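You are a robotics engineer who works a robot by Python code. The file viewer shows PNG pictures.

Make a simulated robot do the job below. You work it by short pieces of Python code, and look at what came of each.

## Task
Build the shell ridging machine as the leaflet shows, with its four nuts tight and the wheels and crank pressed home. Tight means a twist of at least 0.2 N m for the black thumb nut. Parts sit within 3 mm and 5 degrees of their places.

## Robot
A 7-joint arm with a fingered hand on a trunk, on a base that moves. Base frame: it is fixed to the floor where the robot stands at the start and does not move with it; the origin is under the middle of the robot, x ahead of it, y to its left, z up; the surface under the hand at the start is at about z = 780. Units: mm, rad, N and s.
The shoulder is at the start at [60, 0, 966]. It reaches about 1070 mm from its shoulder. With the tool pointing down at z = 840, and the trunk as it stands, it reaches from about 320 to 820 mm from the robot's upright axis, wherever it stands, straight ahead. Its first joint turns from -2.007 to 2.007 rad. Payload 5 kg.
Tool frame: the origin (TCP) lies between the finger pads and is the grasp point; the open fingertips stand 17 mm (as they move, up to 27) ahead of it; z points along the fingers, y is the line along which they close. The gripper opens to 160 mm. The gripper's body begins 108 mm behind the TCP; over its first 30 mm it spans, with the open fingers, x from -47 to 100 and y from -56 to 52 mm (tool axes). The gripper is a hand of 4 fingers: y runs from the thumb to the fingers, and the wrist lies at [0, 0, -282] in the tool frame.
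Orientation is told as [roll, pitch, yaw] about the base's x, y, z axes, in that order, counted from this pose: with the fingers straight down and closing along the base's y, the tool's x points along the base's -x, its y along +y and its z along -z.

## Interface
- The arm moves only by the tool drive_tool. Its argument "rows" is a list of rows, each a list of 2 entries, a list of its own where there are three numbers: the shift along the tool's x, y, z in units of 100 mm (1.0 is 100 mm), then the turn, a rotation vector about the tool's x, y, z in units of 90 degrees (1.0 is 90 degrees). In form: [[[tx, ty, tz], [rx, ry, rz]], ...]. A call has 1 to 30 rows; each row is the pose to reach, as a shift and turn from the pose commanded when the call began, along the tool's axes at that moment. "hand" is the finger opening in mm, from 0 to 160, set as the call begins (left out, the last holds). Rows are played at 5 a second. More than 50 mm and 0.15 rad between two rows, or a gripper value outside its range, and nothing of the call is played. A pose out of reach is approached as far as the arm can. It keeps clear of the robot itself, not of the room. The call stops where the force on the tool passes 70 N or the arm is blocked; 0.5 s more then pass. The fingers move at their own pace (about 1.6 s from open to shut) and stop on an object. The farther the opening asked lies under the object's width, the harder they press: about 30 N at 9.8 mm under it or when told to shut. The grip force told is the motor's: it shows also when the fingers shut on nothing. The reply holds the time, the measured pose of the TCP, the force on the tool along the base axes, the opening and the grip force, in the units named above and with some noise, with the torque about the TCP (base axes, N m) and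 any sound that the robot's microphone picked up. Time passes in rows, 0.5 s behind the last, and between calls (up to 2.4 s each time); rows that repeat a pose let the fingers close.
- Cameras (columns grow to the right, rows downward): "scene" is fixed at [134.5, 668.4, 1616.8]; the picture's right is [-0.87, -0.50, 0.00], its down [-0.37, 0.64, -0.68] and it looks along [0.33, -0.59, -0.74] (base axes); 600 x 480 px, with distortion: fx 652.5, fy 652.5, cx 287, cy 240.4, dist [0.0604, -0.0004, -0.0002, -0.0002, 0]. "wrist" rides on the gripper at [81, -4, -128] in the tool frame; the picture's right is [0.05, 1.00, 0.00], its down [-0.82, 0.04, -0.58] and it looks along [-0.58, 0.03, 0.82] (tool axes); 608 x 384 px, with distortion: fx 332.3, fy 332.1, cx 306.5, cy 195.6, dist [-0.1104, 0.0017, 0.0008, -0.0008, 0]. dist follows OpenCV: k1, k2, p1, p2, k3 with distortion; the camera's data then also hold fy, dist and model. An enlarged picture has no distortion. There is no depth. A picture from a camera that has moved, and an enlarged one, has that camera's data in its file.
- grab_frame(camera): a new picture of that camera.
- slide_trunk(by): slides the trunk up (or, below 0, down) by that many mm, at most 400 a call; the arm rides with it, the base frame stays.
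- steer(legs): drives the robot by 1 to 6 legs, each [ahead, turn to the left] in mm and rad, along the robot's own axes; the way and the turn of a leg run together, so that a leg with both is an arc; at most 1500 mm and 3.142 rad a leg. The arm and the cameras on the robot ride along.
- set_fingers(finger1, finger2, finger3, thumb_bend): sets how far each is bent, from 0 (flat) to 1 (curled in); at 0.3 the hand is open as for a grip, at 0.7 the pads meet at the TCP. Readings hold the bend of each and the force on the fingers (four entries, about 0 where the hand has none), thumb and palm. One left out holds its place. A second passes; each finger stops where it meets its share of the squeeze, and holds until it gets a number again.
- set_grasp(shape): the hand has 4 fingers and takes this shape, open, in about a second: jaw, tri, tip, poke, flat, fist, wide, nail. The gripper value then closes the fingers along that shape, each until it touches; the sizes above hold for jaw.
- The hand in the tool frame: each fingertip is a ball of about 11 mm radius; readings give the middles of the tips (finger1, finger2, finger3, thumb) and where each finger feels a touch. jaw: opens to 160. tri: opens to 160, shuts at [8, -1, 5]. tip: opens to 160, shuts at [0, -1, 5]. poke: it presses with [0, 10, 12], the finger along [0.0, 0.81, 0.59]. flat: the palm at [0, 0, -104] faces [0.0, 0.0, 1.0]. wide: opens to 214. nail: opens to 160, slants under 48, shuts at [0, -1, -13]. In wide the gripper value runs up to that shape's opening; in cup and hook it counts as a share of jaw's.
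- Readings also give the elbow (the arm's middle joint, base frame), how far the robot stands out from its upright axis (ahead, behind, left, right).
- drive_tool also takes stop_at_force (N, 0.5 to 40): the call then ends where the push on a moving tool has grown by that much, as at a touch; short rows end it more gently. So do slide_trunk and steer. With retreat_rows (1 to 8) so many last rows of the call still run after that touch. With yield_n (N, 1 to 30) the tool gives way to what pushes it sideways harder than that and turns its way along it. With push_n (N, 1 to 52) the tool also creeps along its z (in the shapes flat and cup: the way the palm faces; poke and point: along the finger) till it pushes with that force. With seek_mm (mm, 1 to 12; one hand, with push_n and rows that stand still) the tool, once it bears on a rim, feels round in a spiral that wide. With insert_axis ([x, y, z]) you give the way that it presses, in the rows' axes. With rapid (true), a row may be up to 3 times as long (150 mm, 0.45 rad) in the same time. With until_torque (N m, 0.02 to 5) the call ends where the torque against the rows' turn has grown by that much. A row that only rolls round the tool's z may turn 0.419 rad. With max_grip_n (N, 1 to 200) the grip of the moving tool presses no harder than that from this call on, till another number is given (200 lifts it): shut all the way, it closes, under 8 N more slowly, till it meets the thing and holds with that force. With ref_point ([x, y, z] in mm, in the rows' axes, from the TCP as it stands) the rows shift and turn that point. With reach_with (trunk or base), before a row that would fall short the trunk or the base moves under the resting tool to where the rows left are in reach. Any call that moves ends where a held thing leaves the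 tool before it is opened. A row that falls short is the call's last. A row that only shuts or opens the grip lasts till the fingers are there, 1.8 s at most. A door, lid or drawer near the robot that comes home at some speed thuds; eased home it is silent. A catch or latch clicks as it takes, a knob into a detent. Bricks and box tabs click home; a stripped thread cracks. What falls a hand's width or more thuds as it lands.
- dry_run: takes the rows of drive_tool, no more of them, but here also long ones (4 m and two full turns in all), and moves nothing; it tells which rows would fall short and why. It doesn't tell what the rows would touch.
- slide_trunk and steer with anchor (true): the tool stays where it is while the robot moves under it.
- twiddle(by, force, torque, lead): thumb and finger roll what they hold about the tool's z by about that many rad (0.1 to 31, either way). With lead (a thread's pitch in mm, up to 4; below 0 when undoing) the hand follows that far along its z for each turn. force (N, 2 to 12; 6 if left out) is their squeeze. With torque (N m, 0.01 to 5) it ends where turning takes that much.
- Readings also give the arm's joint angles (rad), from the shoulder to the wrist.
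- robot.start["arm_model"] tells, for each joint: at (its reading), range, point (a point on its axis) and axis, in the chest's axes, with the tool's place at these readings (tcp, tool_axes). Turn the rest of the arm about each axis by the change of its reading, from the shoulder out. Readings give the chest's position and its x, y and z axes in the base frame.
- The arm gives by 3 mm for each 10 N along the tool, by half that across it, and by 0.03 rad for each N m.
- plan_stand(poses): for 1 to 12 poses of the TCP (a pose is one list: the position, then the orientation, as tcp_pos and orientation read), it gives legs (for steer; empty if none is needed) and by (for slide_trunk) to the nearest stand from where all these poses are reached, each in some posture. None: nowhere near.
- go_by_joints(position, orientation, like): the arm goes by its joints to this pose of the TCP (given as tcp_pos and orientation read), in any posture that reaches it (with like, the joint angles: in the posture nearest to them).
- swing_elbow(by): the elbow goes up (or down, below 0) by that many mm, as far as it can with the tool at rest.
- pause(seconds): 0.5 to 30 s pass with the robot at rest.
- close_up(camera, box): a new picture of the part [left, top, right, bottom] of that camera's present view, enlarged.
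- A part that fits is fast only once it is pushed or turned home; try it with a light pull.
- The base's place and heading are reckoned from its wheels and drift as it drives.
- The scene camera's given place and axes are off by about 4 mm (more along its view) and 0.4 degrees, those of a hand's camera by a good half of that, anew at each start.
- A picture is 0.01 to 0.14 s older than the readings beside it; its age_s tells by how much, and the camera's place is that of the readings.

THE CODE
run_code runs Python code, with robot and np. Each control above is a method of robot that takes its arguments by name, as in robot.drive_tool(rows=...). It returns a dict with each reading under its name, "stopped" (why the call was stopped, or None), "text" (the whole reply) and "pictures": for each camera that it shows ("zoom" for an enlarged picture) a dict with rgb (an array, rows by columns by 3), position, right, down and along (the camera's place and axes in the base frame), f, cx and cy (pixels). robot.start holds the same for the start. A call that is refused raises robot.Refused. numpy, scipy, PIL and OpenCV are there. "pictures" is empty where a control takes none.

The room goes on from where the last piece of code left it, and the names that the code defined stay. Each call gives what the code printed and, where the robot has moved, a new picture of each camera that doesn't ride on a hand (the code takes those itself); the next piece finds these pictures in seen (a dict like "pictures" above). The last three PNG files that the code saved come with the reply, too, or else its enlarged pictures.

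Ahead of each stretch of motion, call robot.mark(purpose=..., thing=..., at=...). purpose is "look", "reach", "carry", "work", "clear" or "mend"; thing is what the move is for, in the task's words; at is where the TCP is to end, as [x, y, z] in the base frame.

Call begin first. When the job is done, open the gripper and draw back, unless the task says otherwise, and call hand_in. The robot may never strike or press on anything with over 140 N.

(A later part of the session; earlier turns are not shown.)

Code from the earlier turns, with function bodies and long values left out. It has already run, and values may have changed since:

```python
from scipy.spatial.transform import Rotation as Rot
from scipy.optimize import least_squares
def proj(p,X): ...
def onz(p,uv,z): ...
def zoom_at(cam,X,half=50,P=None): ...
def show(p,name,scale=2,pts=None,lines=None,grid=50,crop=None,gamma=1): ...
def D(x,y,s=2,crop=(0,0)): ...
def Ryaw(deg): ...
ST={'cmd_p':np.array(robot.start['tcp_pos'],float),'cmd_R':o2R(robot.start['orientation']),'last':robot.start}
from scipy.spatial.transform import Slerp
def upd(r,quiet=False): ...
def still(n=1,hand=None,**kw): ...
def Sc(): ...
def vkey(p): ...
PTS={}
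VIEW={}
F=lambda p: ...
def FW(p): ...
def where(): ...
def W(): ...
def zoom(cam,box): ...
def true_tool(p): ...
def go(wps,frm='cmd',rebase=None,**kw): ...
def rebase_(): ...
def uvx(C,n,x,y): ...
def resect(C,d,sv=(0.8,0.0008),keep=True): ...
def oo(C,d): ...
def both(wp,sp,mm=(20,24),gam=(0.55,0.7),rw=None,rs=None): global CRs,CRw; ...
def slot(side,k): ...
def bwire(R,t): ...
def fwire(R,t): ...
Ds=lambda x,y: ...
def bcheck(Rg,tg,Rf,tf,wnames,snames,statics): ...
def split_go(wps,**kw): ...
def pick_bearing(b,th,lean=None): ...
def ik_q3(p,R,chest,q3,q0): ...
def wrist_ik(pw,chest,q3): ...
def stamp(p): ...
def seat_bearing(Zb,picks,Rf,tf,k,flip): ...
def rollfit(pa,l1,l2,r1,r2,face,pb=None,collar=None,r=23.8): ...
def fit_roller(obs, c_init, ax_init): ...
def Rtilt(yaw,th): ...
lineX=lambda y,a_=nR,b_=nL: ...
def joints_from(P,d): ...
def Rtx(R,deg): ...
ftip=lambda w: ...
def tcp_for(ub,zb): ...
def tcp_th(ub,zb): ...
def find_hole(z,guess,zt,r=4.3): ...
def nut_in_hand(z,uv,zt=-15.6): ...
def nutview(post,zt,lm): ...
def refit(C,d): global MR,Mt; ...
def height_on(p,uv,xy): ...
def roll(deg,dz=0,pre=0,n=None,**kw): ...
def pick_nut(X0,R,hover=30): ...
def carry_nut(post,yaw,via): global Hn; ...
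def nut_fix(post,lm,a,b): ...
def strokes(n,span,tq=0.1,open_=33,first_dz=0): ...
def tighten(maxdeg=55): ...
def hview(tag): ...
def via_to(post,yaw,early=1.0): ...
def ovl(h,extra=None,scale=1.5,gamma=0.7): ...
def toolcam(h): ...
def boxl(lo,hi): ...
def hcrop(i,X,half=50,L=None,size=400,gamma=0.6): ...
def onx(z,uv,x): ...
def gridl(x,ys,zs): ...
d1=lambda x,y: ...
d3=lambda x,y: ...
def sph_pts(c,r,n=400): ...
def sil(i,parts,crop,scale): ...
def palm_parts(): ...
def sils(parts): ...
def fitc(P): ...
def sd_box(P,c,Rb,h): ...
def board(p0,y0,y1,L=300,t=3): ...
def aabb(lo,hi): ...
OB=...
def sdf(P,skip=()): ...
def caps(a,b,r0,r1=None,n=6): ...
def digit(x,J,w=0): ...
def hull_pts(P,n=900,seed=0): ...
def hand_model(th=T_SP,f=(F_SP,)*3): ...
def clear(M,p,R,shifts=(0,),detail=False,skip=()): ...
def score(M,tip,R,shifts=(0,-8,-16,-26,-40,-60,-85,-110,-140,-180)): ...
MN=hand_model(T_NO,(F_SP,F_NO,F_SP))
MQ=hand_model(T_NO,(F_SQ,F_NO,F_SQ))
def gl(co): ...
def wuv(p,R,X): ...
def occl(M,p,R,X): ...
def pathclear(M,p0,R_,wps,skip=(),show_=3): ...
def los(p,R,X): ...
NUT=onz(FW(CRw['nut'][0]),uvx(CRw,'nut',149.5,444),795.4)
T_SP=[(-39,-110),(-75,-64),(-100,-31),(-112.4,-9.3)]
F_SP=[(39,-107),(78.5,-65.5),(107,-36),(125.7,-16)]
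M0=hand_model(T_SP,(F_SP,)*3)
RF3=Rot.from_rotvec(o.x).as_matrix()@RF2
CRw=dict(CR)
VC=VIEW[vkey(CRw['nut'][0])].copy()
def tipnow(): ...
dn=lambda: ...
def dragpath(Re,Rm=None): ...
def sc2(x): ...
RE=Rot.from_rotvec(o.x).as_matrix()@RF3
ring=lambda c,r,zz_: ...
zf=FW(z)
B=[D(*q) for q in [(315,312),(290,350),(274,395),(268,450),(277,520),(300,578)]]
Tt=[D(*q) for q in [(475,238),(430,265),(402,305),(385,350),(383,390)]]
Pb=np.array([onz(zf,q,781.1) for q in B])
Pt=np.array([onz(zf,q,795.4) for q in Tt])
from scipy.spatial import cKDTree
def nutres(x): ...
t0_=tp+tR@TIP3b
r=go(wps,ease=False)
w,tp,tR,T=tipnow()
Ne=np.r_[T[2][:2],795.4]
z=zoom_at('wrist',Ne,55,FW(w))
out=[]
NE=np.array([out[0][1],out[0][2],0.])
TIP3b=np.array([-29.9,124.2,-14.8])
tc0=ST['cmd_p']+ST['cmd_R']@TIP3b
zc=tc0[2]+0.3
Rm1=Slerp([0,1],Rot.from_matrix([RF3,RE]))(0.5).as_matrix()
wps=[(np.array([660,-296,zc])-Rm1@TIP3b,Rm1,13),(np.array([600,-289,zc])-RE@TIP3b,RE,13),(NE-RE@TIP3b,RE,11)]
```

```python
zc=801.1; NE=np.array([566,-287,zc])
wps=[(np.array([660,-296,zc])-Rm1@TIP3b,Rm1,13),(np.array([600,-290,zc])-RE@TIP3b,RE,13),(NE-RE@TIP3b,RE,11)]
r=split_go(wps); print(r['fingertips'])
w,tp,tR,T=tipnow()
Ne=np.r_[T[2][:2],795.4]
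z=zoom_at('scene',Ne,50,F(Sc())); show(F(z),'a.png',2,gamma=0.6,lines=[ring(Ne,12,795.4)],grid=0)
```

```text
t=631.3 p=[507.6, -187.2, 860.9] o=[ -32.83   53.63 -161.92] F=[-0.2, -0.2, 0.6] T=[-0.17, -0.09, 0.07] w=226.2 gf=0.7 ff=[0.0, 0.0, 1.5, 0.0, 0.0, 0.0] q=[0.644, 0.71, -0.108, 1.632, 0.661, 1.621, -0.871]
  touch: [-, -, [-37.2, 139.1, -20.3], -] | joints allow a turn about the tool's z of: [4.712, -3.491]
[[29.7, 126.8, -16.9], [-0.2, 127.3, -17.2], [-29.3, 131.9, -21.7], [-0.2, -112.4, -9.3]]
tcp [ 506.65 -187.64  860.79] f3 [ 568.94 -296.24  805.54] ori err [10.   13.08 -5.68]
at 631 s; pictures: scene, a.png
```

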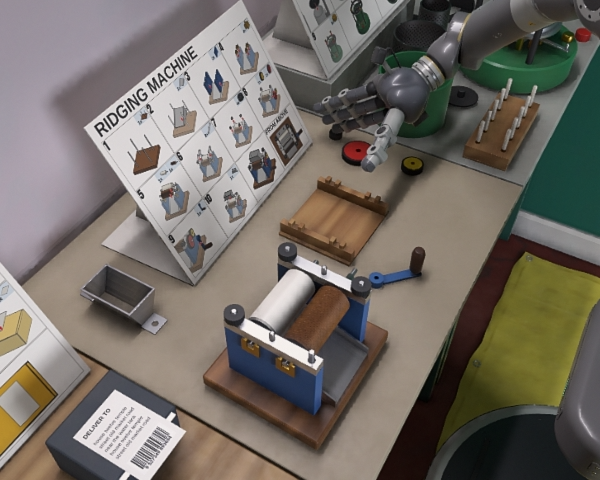

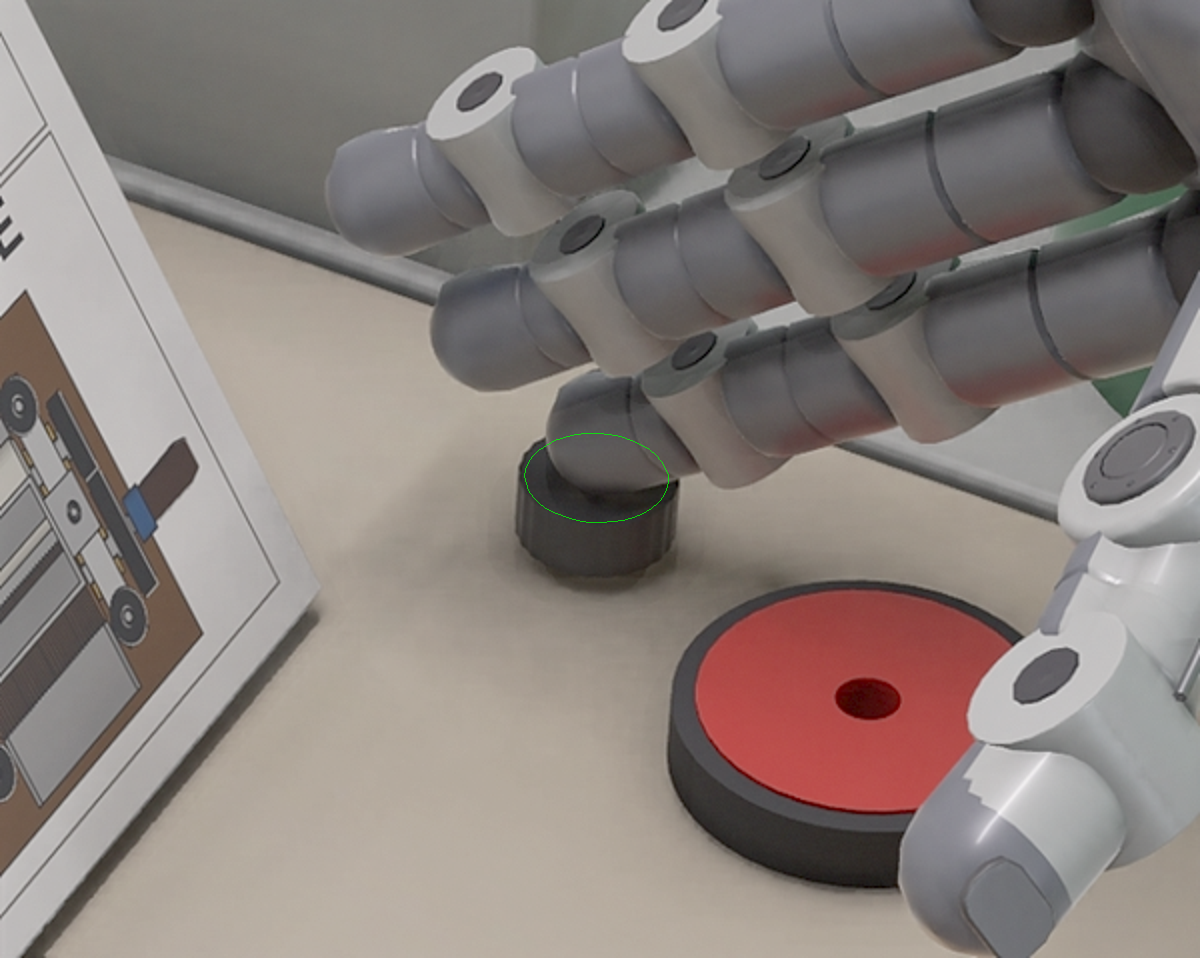

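```python
RP=Ryaw(12); X0=np.array([568,-294,795.4])
hov=np.array([X0[0],X0[1],812.0])
pc,Rcm=ST['cmd_p'].copy(),ST['cmd_R'].copy()
Rmid=Rot.from_rotvec(Rot.from_matrix(RE@Ryaw(-150).T).as_rotvec()*0.3).as_matrix()@Ryaw(-85)
w1=[(pc+[0,0,16],Rcm,8),(pc+[-5,-5,50],Slerp([0,1],Rot.from_matrix([Rcm,Rmid]))(0.15).as_matrix(),30),(np.array([500,-225,925.]),Rmid)]
w2=[(np.array([545,-275,880.]),Ryaw(2)),(hov+[0,0,25],RP,25),(hov,RP,15)]
pathclear(M0,pc+[0,0,16],Rcm,w1[1:],show_=4); print()
for M in (MN,hand_model(T_SP,(F_SP,)*3)): pathclear(M,w1[-1][0],Rmid,w2,show_=4); print()
print(np.degrees(np.linalg.norm(Rot.from_matrix(Rcm.T@RP).as_rotvec())))
```

```text
(37.7, 'Lboard', [505.0, -190.0, 884.0])

   (13.7, 'Rbox', [568.0, -294.0, 812.0])
   (40.9, 'Lboard', [518.0, -245.0, 907.0])
   (44.0, 'pot', [539.0, -268.0, 886.0])

   (-8.5, 'pot', [537.0, -266.0, 888.0])
   (9.2, 'Rbox', [568.0, -294.0, 827.0])
   (40.9, 'Lboard', [518.0, -245.0, 907.0])

160.43593353005804
at 631 s; pictures: none, as the robot has not moved
```

```python
robot.mark(purpose='reach',thing='nut',at=[568.,-294.,779.])
r=go(w1[:1],ease=False)
r=split_go(w1[1:],hand=37); print(r['shape'],r['fingertips'])
if r['shape']!='nail':
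    r=upd(robot.set_grasp(shape='nail')); print(r['shape'],r['fingertips'])
z=zoom_at('scene',X0,50,F(Sc())); X1,rr,sc_=find_hole(z,X0,795.4) if False else (None,None,None)
show(F(z),'a.png',2,gamma=0.6,lines=[ring(X0,12,795.4)],grid=0)
```

```text
t=632.2 p=[507.5, -187.0, 877.6] o=[ -33.69   53.29 -162.83] F=[0.9, -0.2, 0.4] T=[-0.02, 0.0, 0.0] w=226.2 gf=0.0 ff=[0.0, 0.1, 0.0, 0.0, 0.0, 0.1] q=[0.644, 0.688, -0.112, 1.625, 0.646, 1.644, -0.845]
  joints allow a turn about the tool's z of: [4.712, -3.491]
t=634.9 p=[501.7, -225.0, 926.9] o=[ 11.86  13.87 -82.05] F=[-0.4, -0.7, 0.4] T=[0.01, 0.03, 0.01] w=40.9 gf=0.0 ff=[0.0, 0.0, 0.0, 0.1, 0.0, 0.0] q=[0.431, 0.503, -0.124, 1.435, -0.014, 1.445, -1.21]
  joints allow a turn about the tool's z of: [5.585, -2.443]
nail [[29.3, 123.3, -12.8], [-0.1, 24.7, -13.3], [-30.2, 122.1, -12.8], [0.2, -32.7, -10.5]]
at 635 s; pictures: scene, a.png
```

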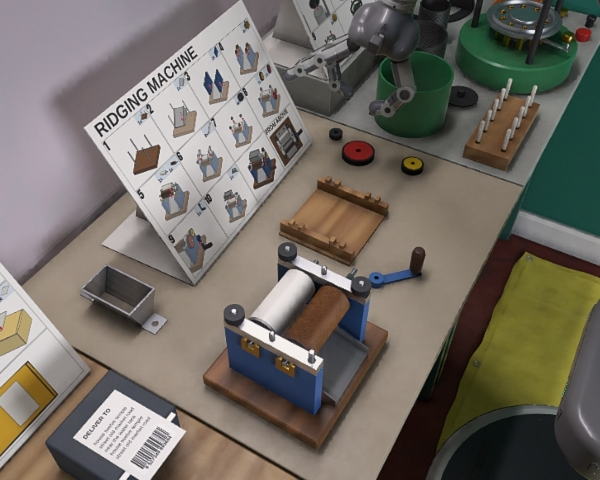

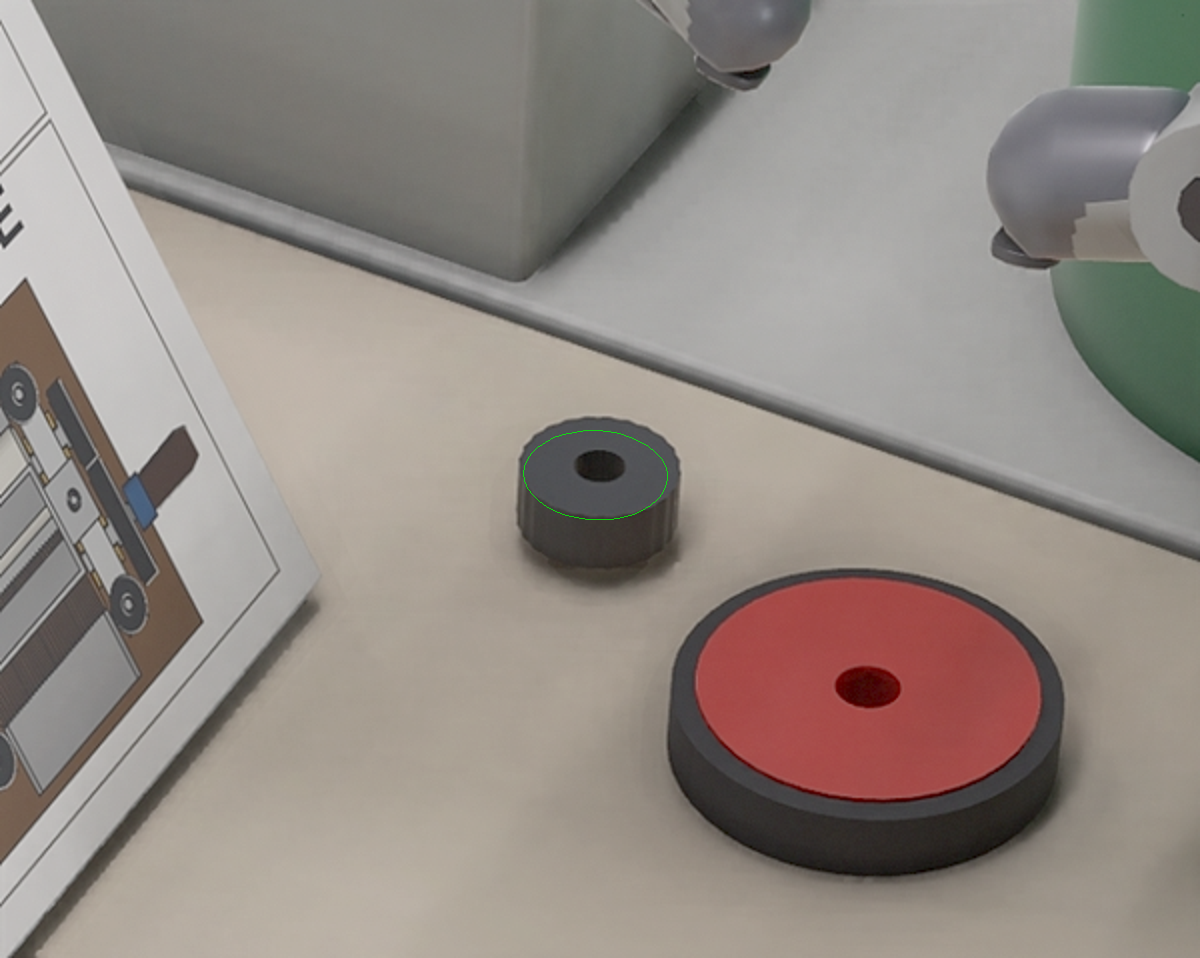

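```python
X0=onz(F(z),D(599.5,465.5),795.4); print(X0)
hov=np.array([X0[0],X0[1],812.0])-RP@np.array([0.4,-1.5,0])
w2=[(np.array([545,-275,880.]),Ryaw(2)),(hov+[0,0,22],RP,25),(hov,RP,15)]
r=split_go(w2,hold=3)
w=W(); show(FW(w),'a.png',2,gamma=0.6,pts=[X0,PTS['red'],PTS['L_BR']])
print(clear(MN,np.r_[hov[:2],779],RP,skip=('table',),detail=True)[:4])
```

```text
[ 568.59 -296.6   795.4 ]
t=638.8 p=[569.3, -294.7, 814.1] o=[ 0.23  0.11 12.15] F=[-1.0, -0.4, 0.1] T=[-0.01, 0.0, 0.02] w=37.5 gf=0.0 ff=[0.1, 0.0, 0.1, 0.1, 0.0, 0.0] q=[0.497, 0.878, 0.129, 1.051, -0.52, 1.449, -2.58]
  mean force: [-0.08, -0.21, 0.11] | joints allow a turn about the tool's z of: [6.283, -0.524]
[(('Rbox', 'thumb'), (11.6, [0, 0, 0])), (('red', 'f2'), (13.2, [0, 0, 0])), (('Lfoot', 'f3'), (17.5, [0, 0, 0])), (('Lboard', 'f3'), (18.6, [0, 0, 0]))]
at 639 s; pictures: scene, a.png
```

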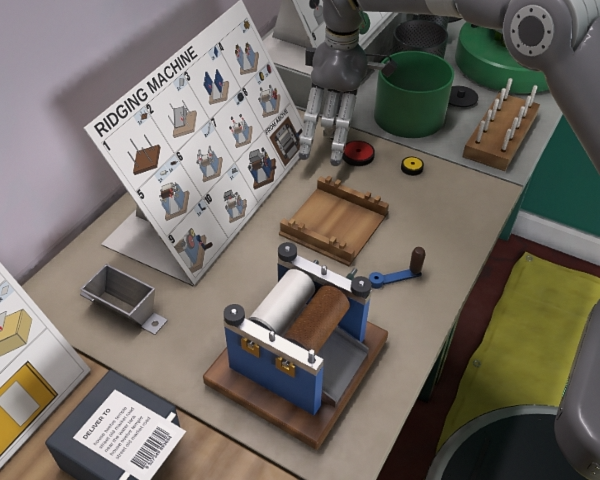

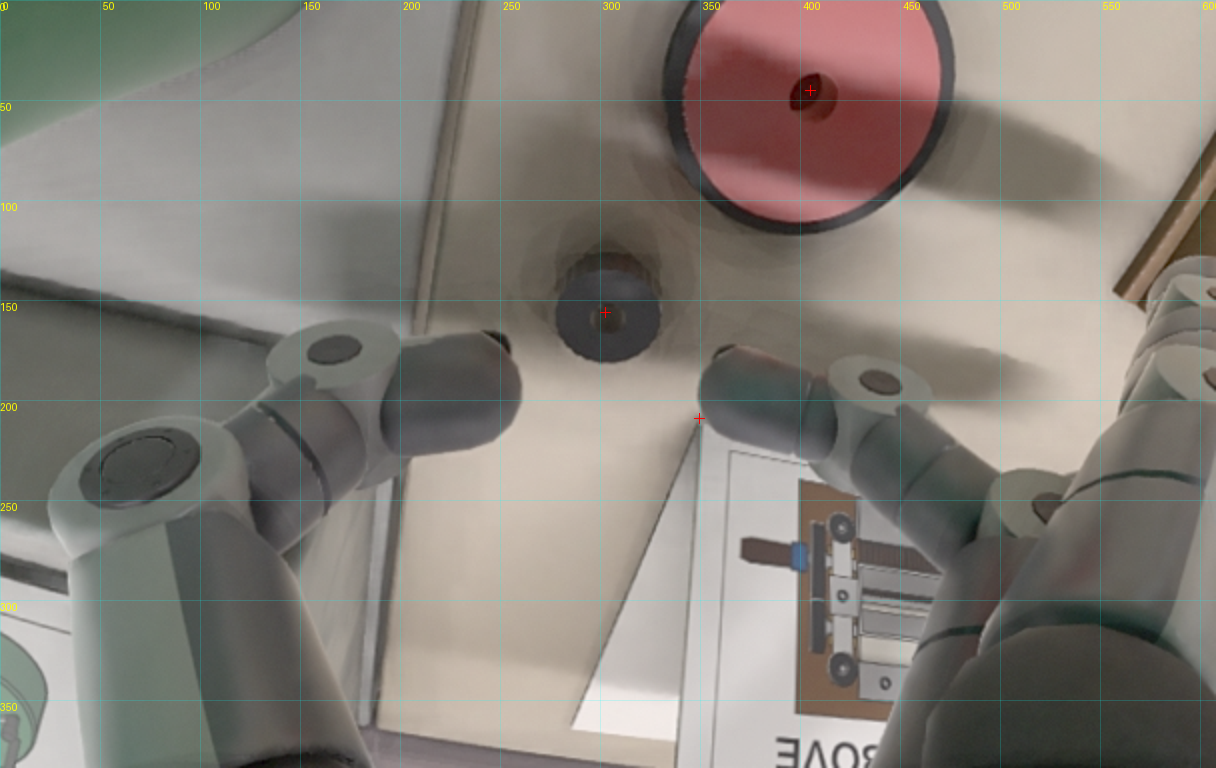

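```python
z=zoom_at('wrist',X0,40,FW(W())); Xh,rr,sc_=find_hole(z,X0,795.4); print(Xh,rr,sc_)
show(FW(z),'a.png',1.5,gamma=0.5,lines=[ring(Xh,4.3,795.4),ring(Xh,13,795.4)],grid=0)
```

```text
[ 565.09 -296.6   795.4 ] 3.9000000000000004 73.85062
at 639 s; pictures: a.png
```

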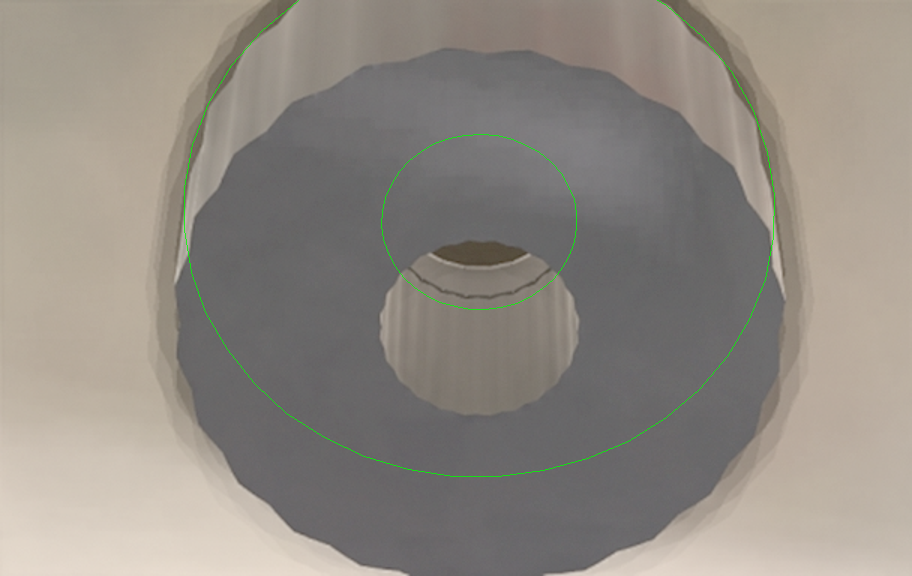

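```python
X=onz(FW(z),D(479.5,328,1.5),795.4); print(X)
tp,tR=true_tool(z); print(tp,ST['cmd_p'])
ST['cmd_p'],ST['cmd_R']=tp.copy(),tR.copy()
tgt=X-RP@np.array([0.4,-1.5,0]); tgt[2]=782.5
r=go([(tgt+[0,0,12],RP,10),(tgt,RP,6)],ease=False)
r=still(4,push_n=3)
if r['finger forces'][1]+r['finger forces'][4]<1.2: r=still(3,push_n=3)
r=still(5,hand=0,max_grip_n=6,push_n=3); rebase_(); print(r['fingertips'])
z=zoom('wrist',[226,130,388,260]); show(z,'a.png',1.5,gamma=0.5)
```

```text
[ 570.15 -295.28  795.4 ]
[ 569.81 -294.61  814.46] [ 569.81 -294.61  814.46]
t=640.0 p=[570.3, -294.3, 781.3] o=[ 0.23  0.11 12.15] F=[0.0, 0.0, -0.9] T=[-0.02, 0.01, 0.01] w=37.5 gf=0.0 ff=[0.0, 0.1, 0.1, 0.0, 0.0, 0.0] q=[0.501, 0.909, 0.133, 1.079, -0.503, 1.375, -2.545]
  joints allow a turn about the tool's z of: [6.283, -0.524]
t=641.3 p=[569.4, -293.0, 777.6] o=[ 0.23  0.   12.15] F=[-0.2, 1.8, 4.3] T=[0.05, 0.01, 0.03] w=37.6 gf=0.1 ff=[0.1, 2.9, 0.0, 0.0, 1.0, 0.0] q=[0.501, 0.913, 0.134, 1.084, -0.499, 1.365, -2.541]
  mean force: [-0.2, -0.09, 1.51] | touch: [-, [0.3, 22.5, -2.1], -, [-0.5, -31.2, -2.0]] | joints allow a turn about the tool's z of: [6.283, -0.524]
t=642.8 p=[570.1, -291.1, 779.2] o=[ 0.74  0.06 12.32] F=[-1.3, 3.5, 4.5] T=[0.43, 0.09, 0.06] w=23.6 gf=6.1 ff=[2.0, 4.3, 2.0, 0.0, 4.4, 0.0] q=[0.503, 0.915, 0.138, 1.079, -0.497, 1.375, -2.55]
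  mean force: [0.0, 0.26, 3.02] | touch: [[29.4, 116.8, 0.4], [0.8, 12.0, -12.8], [-29.8, 116.3, 0.8], [0.6, -14.8, -14.5]] | joints allow a turn about the tool's z of: [6.283, -0.524]
[[29.6, 116.3, -8.7], [-0.2, 20.8, -11.7], [-29.6, 117.0, -9.4], [0.2, -24.4, -13.4]]
at 643 s; pictures: scene, a.png
```

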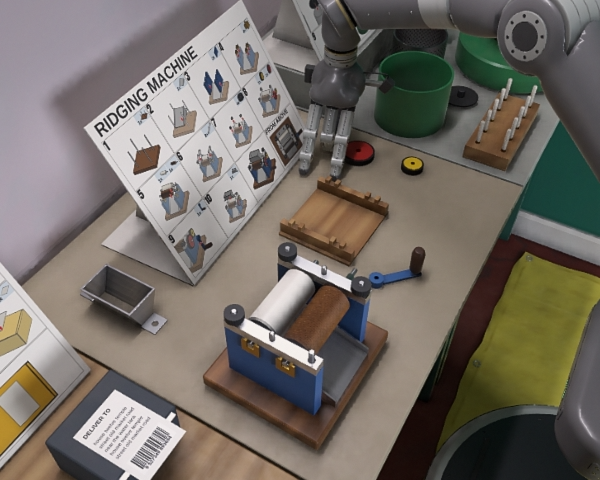

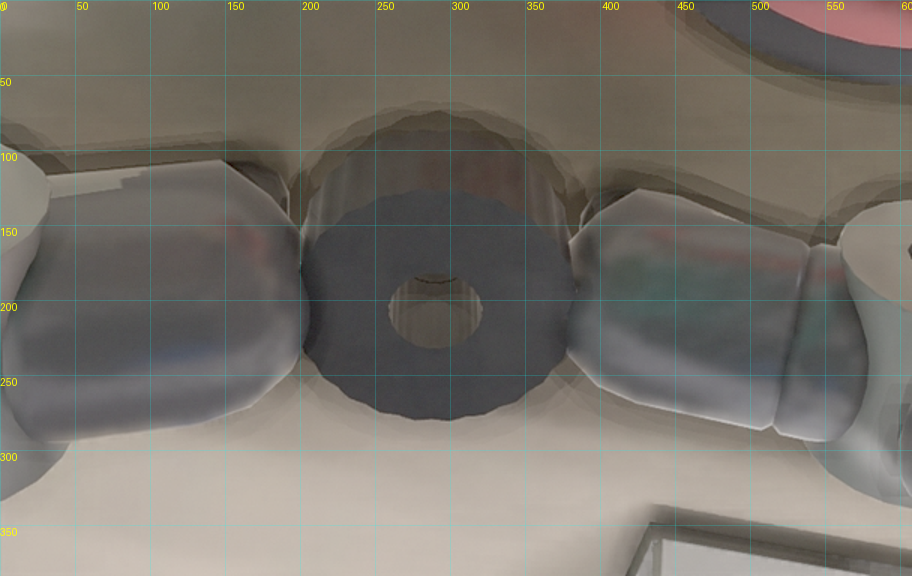

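```python
tp,tR=true_tool(z); Xg=onz(FW(z),D(435.5,311,1.5),795.4); Hn=tR.T@(Xg-tp); print(Hn)
Hn=np.array([Hn[0],-1.5,-17.0])
R1=Ryaw(60); T1=np.r_[PTS['postB'][:2],958.0]-R1@Hn
robot.mark(purpose='carry',thing='nut',at=[float(T1[0]),float(T1[1]),921.0])
pm=ST['cmd_p'].copy()
r=go([(pm+[0,0,20],RP,8)],ease=False); rebase_()
OB['mach']=aabb((300,110,775),(462,295,939))
wps=[(np.array([535,-262,880.]),RP),(np.array([430,-60,975.]),Ryaw(25)),(np.array([345,190,975.]),Ryaw(52)),(T1+[0,0,9],R1,22),(T1,R1,8)]
pathclear(MQ,ST['cmd_p'],RP,wps[:3],show_=5)
r=split_go(wps,hold=3)
nutview('postB',958,['postA','postC','pinR']); w=W(); show(FW(w),'a.png',2,gamma=0.6,pts=[PTS['postA'],PTS['postC'],PTS['postD'],PTS['postB']])
```

```text
[ -0.33  -1.35 -16.24]
t=643.9 p=[569.4, -293.1, 797.7] o=[-0.69  0.17 11.63] F=[0.0, -0.3, -0.9] T=[-0.04, 0.01, -0.01] w=22.5 gf=6.2 ff=[0.0, 5.1, 0.0, 0.1, 5.1, 0.1] q=[0.489, 0.885, 0.126, 1.08, -0.515, 1.395, -2.538]
  touch: [-, [1.2, 11.5, -11.6], -, [1.7, -14.9, -14.4]] | joints allow a turn about the tool's z of: [6.283, -0.524]
   (13.1, 'table', [565.0, -289.0, 808.0])
   (22.0, 'mach', [402.0, 22.0, 975.0])
   (22.4, 'Rbox', [561.0, -285.0, 819.0])
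   (27.7, 'cradle', [552.0, -277.0, 839.0])
t=648.9 p=[324.6, 270.5, 938.9] o=[-0.06  0.   59.99] F=[0.4, 0.4, 0.4] T=[-0.01, 0.02, 0.02] w=22.5 gf=6.2 ff=[0.1, 5.0, 0.0, 0.1, 4.9, 0.0] q=[-0.073, 0.204, 0.597, 1.838, -0.504, 1.344, -2.281]
  mean force: [-0.06, 0.17, -0.09] | touch: [-, [0.3, 12.2, -12.4], -, [1.4, -15.2, -13.6]] | joints allow a turn about the tool's z of: [5.411, -0.698]
at 649 s; pictures: scene, c.png, a.png
```

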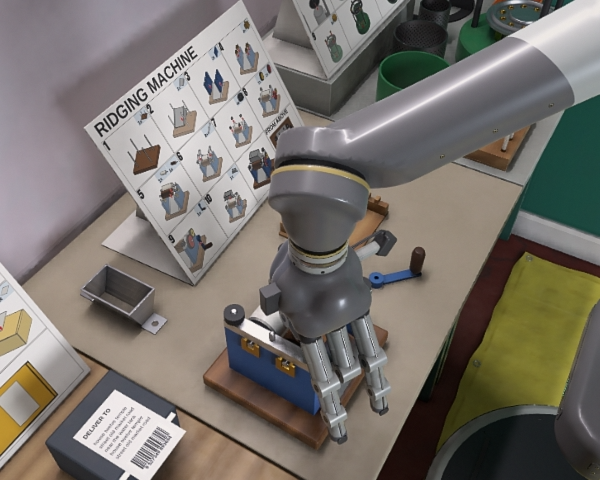

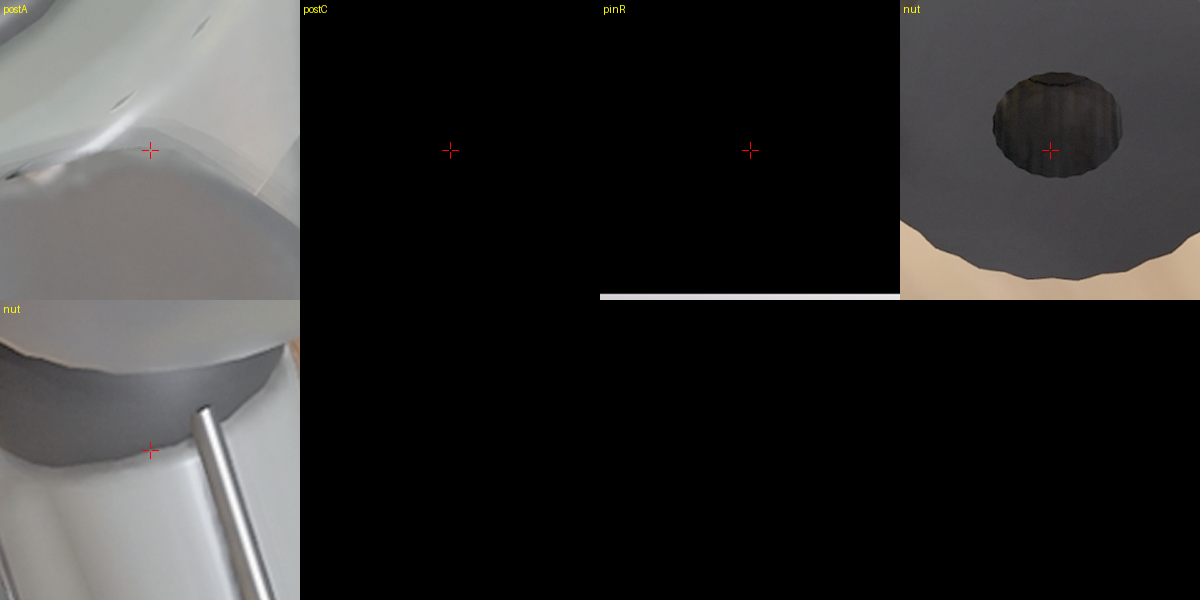

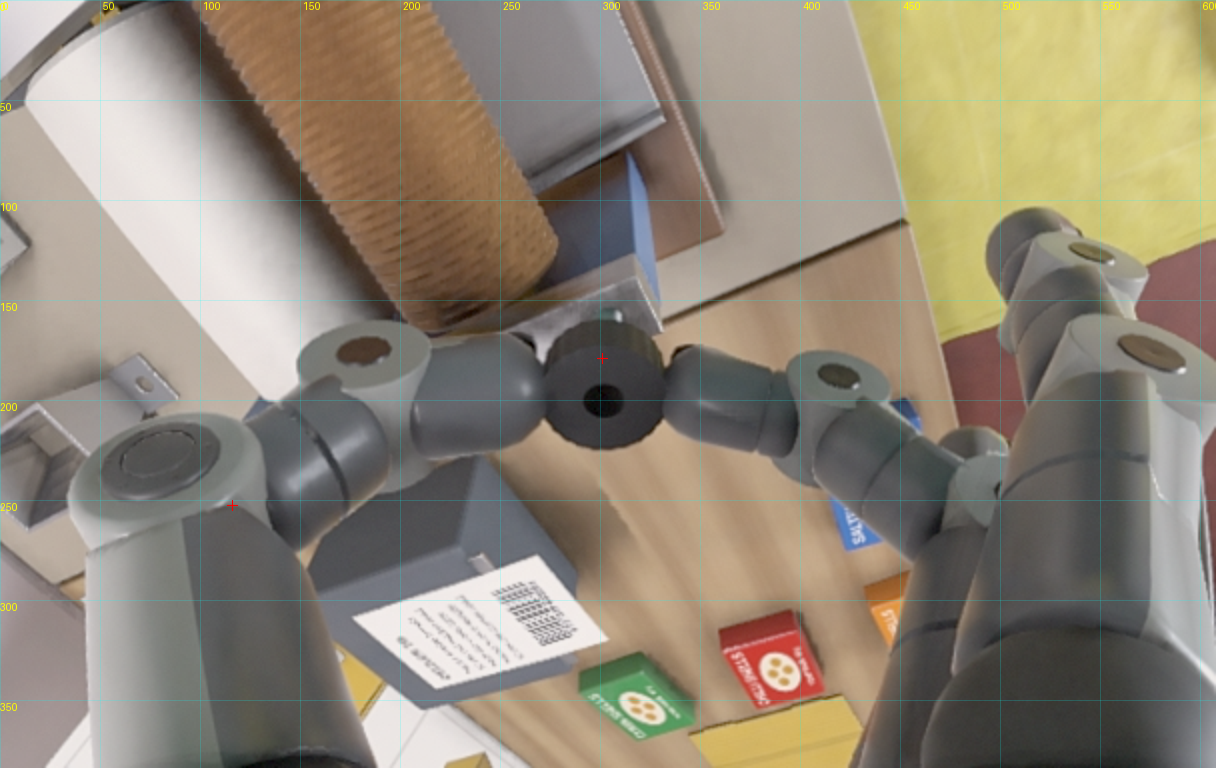

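```python
PTS['footB']=np.r_[PTS['postB'][:2],920.7]
both({'hop_h1':PTS['hop_h1'],'L_BL':PTS['L_BL'],'footB':PTS['footB'],'nut':np.r_[PTS['postB'][:2],956]},{'postA':PTS['postA'],'postD':PTS['postD']},mm=(24,24),gam=(0.55,0.55),rw={'footB':[ring(PTS['postB'],4,920.7),ring(PTS['postB'],4,924)]})
```

```text
at 649 s; pictures: c.png
```

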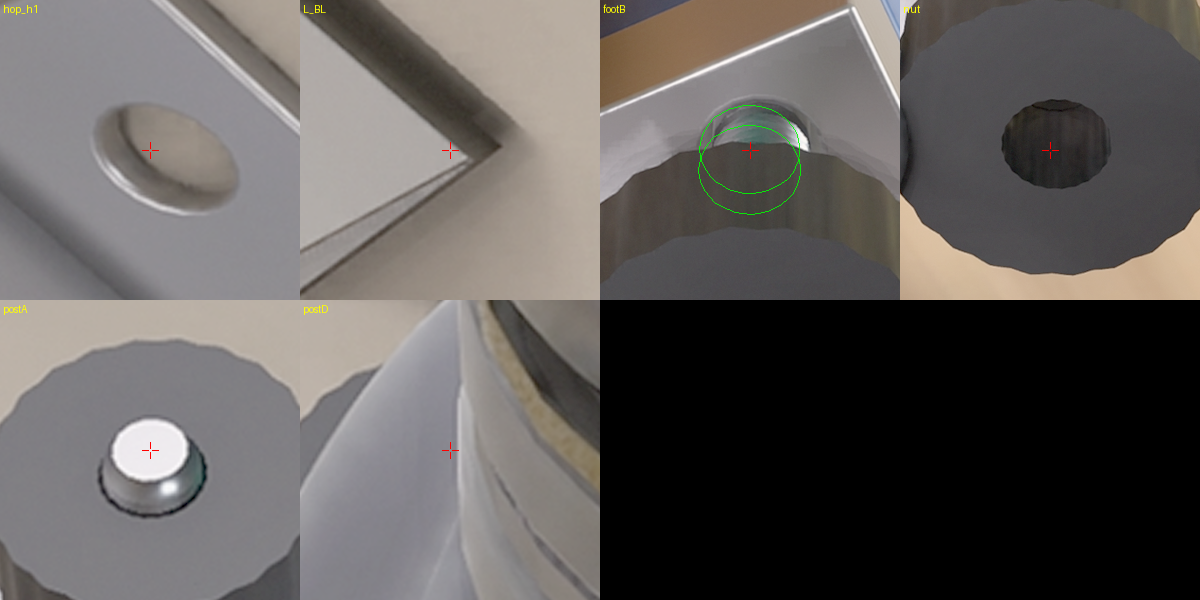

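```python
resect(CRw,{'hop_h1':(166,158),'L_BL':(468,159),'footB':(761,152)},keep=False)
z=CRw['nut'][0]; tp,tR=true_tool(z)
X=onz(FW(z),uvx(CRw,'nut',1056.5,144),(tp+tR@np.array([0,-1.5,-17.0]))[2]); print(tp,X,tR.T@(X-tp))
d=np.r_[(PTS['postB']-X)[:2],0]; print(d)
ST['cmd_p'],ST['cmd_R']=tp.copy(),tR.copy(); T=tp+d
r=go([(T+[0,0,-1],R1,2),(np.r_[T[:2],921.7],R1,4)],ease=False,hold=2,stop_at_force=2.5)
nutview('postB',938.7,['hop_h1','L_BL'])
```

```text
view [-0.8  -0.19 -0.42] [-0.03  0.02 -0.04] res [ 0.03 -0.1  -0.04 -0.04 -0.03  0.17]
[324.84 270.05 938.97] [326.13 269.24 955.96] [  0.07  -1.51 -17.  ]
[0.12 0.94 0.  ]
t=650.5 p=[324.9, 271.4, 924.3] o=[ 0.06  0.11 59.82] F=[-0.5, 0.5, 0.1] T=[-0.03, -0.01, 0.03] w=22.4 gf=6.0 ff=[0.0, 5.2, 0.0, 0.0, 4.9, 0.1] q=[-0.079, 0.223, 0.595, 1.857, -0.503, 1.299, -2.253]
  mean force: [-0.64, 0.39, -0.19] | touch: [-, [-0.8, 12.0, -11.9], -, [1.2, -14.4, -14.2]] | joints allow a turn about the tool's z of: [5.411, -1.047]
at 651 s; pictures: scene, c.png
```

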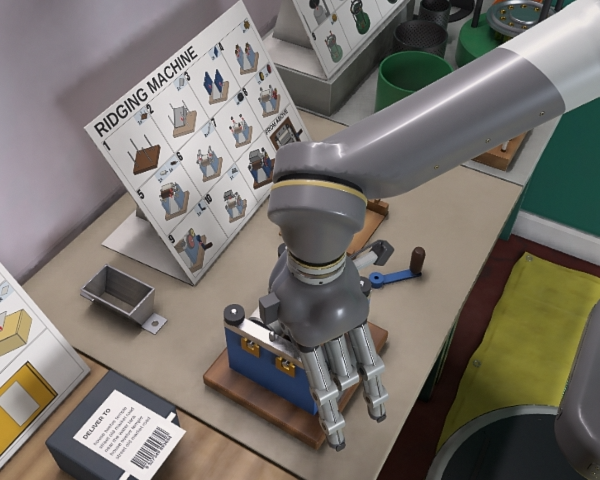

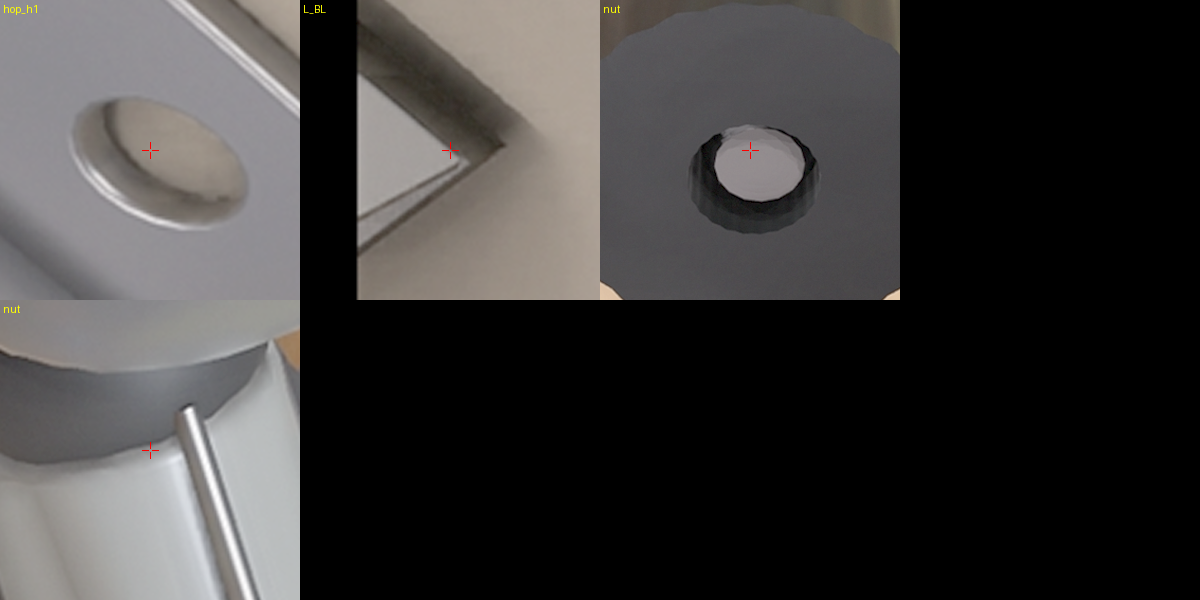

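```python
resect(CRw,{'hop_h1':(160,163),'L_BL':(461,162)},keep=False)
z=CRw['nut'][0]; tp,tR=true_tool(z); Xp=onz(FW(z),uvx(CRw,'nut',759,164),938.7); print(tp,Xp,tR.T@(Xp-tp),ST['cmd_p'])
robot.mark(purpose='work',thing='nut',at=[326.2,270.2,919.0])
ST['cmd_p']=np.r_[tp[:2],(tp[2]+ST['cmd_p'][2])/2]; ST['cmd_R']=tR.copy()
r=go([(np.r_[(Xp+0.3*(tp-Xp))[:2],921.5],R1,4)],ease=False,hand=17,max_grip_n=12)
r=roll(112,pre=2,hand=17,max_grip_n=12,until_torque=0.1,push_n=2)
where()
nutview('postB',938.7,['postC','postA'])
```

```text
view [-0.45 -0.67 -0.15] [-0.02  0.01 -0.01] res [-0.   -0.09 -0.02  0.05]
[325.28 271.09 923.54] [326.26 270.47 938.7 ] [  0.06  -1.15 -15.16] [324.95 270.98 921.7 ]
t=651.2 p=[325.0, 271.1, 921.3] o=[ 0.   -0.06 59.87] F=[-1.1, 1.2, 0.5] T=[-0.03, 0.01, 0.0] w=21.6 gf=12.0 ff=[0.1, 11.1, 0.0, 0.1, 9.2, 0.0] q=[-0.079, 0.225, 0.595, 1.859, -0.503, 1.295, -2.253]
  touch: [-, [-0.4, 12.5, -11.9], -, [1.3, -13.9, -14.3]] | joints allow a turn about the tool's z of: [5.411, -1.047]
t=653.6 p=[328.1, 270.4, 921.3] o=[  0.06  -0.4  -52.08] F=[2.3, 0.8, 2.5] T=[0.01, 0.02, 0.02] w=21.1 gf=11.9 ff=[0.0, 11.3, 0.0, 0.0, 9.6, 0.0] q=[-0.284, 0.202, 0.36, 1.861, -0.445, 1.285, -0.344]
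  touch: [-, [1.0, 12.9, -11.7], -, [-0.5, -14.1, -13.5]] | joints allow a turn about the tool's z of: [3.491, -2.793]
at [327.89 270.49 921.6 ] [  0.09  -0.44 -52.04]
at 654 s; pictures: scene, c.png
```

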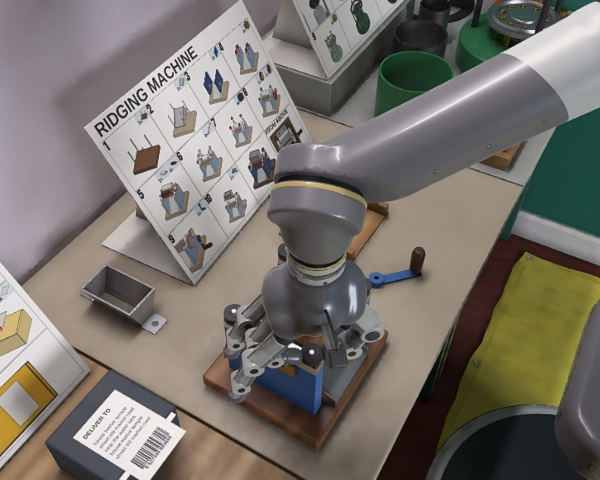

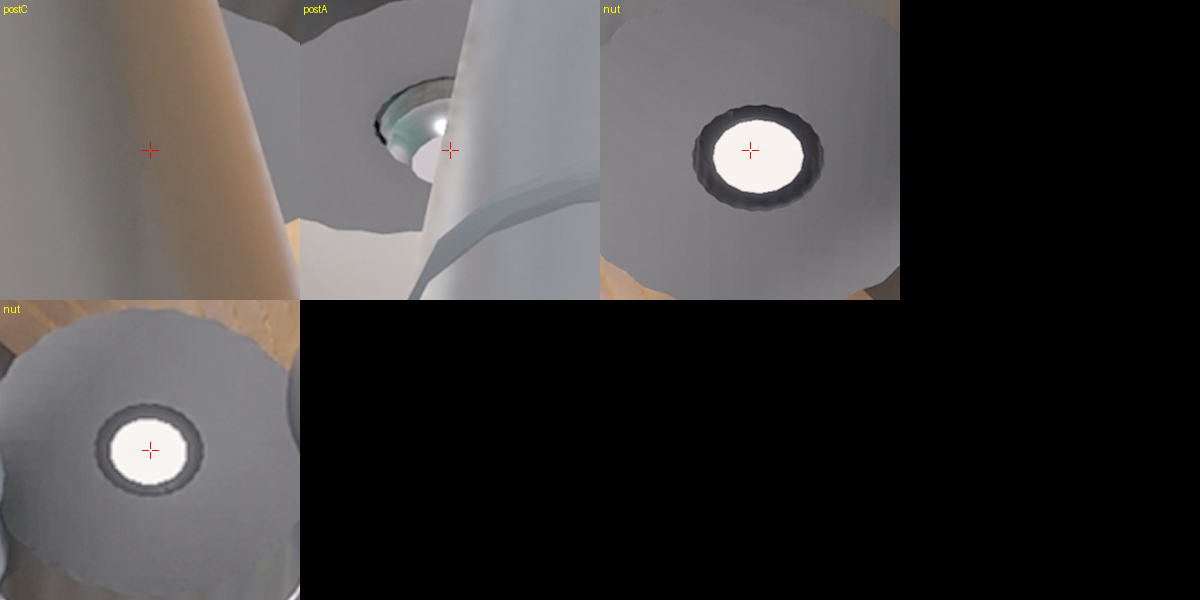

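```python
z=CRw['nut'][0]; tp,tR=true_tool(z); Xp=onz(FW(z),uvx(CRw,'nut',758,156),938.7); print(tp,Xp,tR.T@(Xp-tp))
ST['cmd_p']=tp-np.array([0,0,0.8]); ST['cmd_R']=Ryaw(-52)
go([(np.r_[Xp[:2]+(tp-Xp)[:2]*0.4,921.0],Ryaw(-52),4)],ease=False,hand=33,quiet=True)
r=roll(-112)
r=roll(112,pre=2,hand=17,max_grip_n=12,until_torque=0.1)
if not r['stopped']: r=strokes(2,112)
nutview('postB',937.5,['postA'])
```

```text
[327.89 270.49 921.6 ] [326.97 270.14 938.7 ] [  0.16  -0.92 -17.11]
t=656.6 p=[325.9, 272.3, 921.0] o=[ 0.06 -0.17 60.39] F=[0.2, -0.7, -0.4] T=[0.03, -0.01, 0.02] w=32.9 gf=0.1 ff=[0.0, 0.1, 0.0, 0.1, 0.1, 0.0] q=[-0.089, 0.225, 0.583, 1.861, -0.497, 1.292, -2.265]
  joints allow a turn about the tool's z of: [5.411, -1.047]
t=659.2 p=[327.6, 271.2, 921.0] o=[ -0.11  -0.23 -52.25] F=[3.3, -0.6, -0.4] T=[0.03, 0.02, 0.0] w=21.0 gf=11.7 ff=[0.0, 10.4, 0.1, 0.0, 8.7, 0.1] q=[-0.293, 0.204, 0.349, 1.857, -0.442, 1.288, -0.347]
  touch: [-, [0.5, 12.3, -12.2], -, [-0.2, -13.1, -14.1]] | joints allow a turn about the tool's z of: [3.491, -2.967]
t=661.7 p=[326.4, 271.2, 919.8] o=[-0.11 -0.11 60.62] F=[1.1, -0.5, 0.1] T=[-0.01, 0.0, 0.0] w=34.2 gf=0.1 ff=[0.0, 0.0, 0.0, 0.0, 0.1, 0.1] q=[-0.098, 0.22, 0.572, 1.864, -0.496, 1.286, -2.267]
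  joints allow a turn about the tool's z of: [5.411, -1.047]
t=664.3 p=[326.6, 270.6, 919.1] o=[  0.11   0.06 -52.08] F=[1.6, 0.7, -0.1] T=[0.01, 0.05, 0.05] w=21.6 gf=11.6 ff=[0.1, 10.2, 0.0, 0.1, 8.7, 0.0] q=[-0.297, 0.201, 0.344, 1.864, -0.433, 1.279, -0.351]
  touch: [-, [-2.0, 13.5, -11.4], -, [0.3, -13.0, -13.9]] | joints allow a turn about the tool's z of: [3.491, -2.793]
t=666.8 p=[325.8, 272.1, 920.9] o=[-0.4  -0.06 60.5 ] F=[-0.5, 0.3, 0.5] T=[-0.02, -0.03, 0.02] w=32.7 gf=0.0 ff=[0.0, 0.0, 0.1, 0.1, 0.0, 0.1] q=[-0.11, 0.22, 0.564, 1.862, -0.499, 1.286, -2.26]
  joints allow a turn about the tool's z of: [5.411, -1.047]
t=669.4 p=[326.1, 270.1, 920.8] o=[  0.    -0.4  -52.08] F=[1.8, -0.6, -0.6] T=[0.03, 0.1, 0.03] w=20.8 gf=11.8 ff=[0.1, 9.7, 0.0, 0.0, 9.0, 0.1] q=[-0.305, 0.202, 0.335, 1.861, -0.44, 1.285, -0.347]
  touch: [-, [-1.3, 12.9, -12.2], -, [0.9, -13.1, -14.1]] | joints allow a turn about the tool's z of: [3.491, -2.793]
at 669 s; pictures: scene, c.png
```

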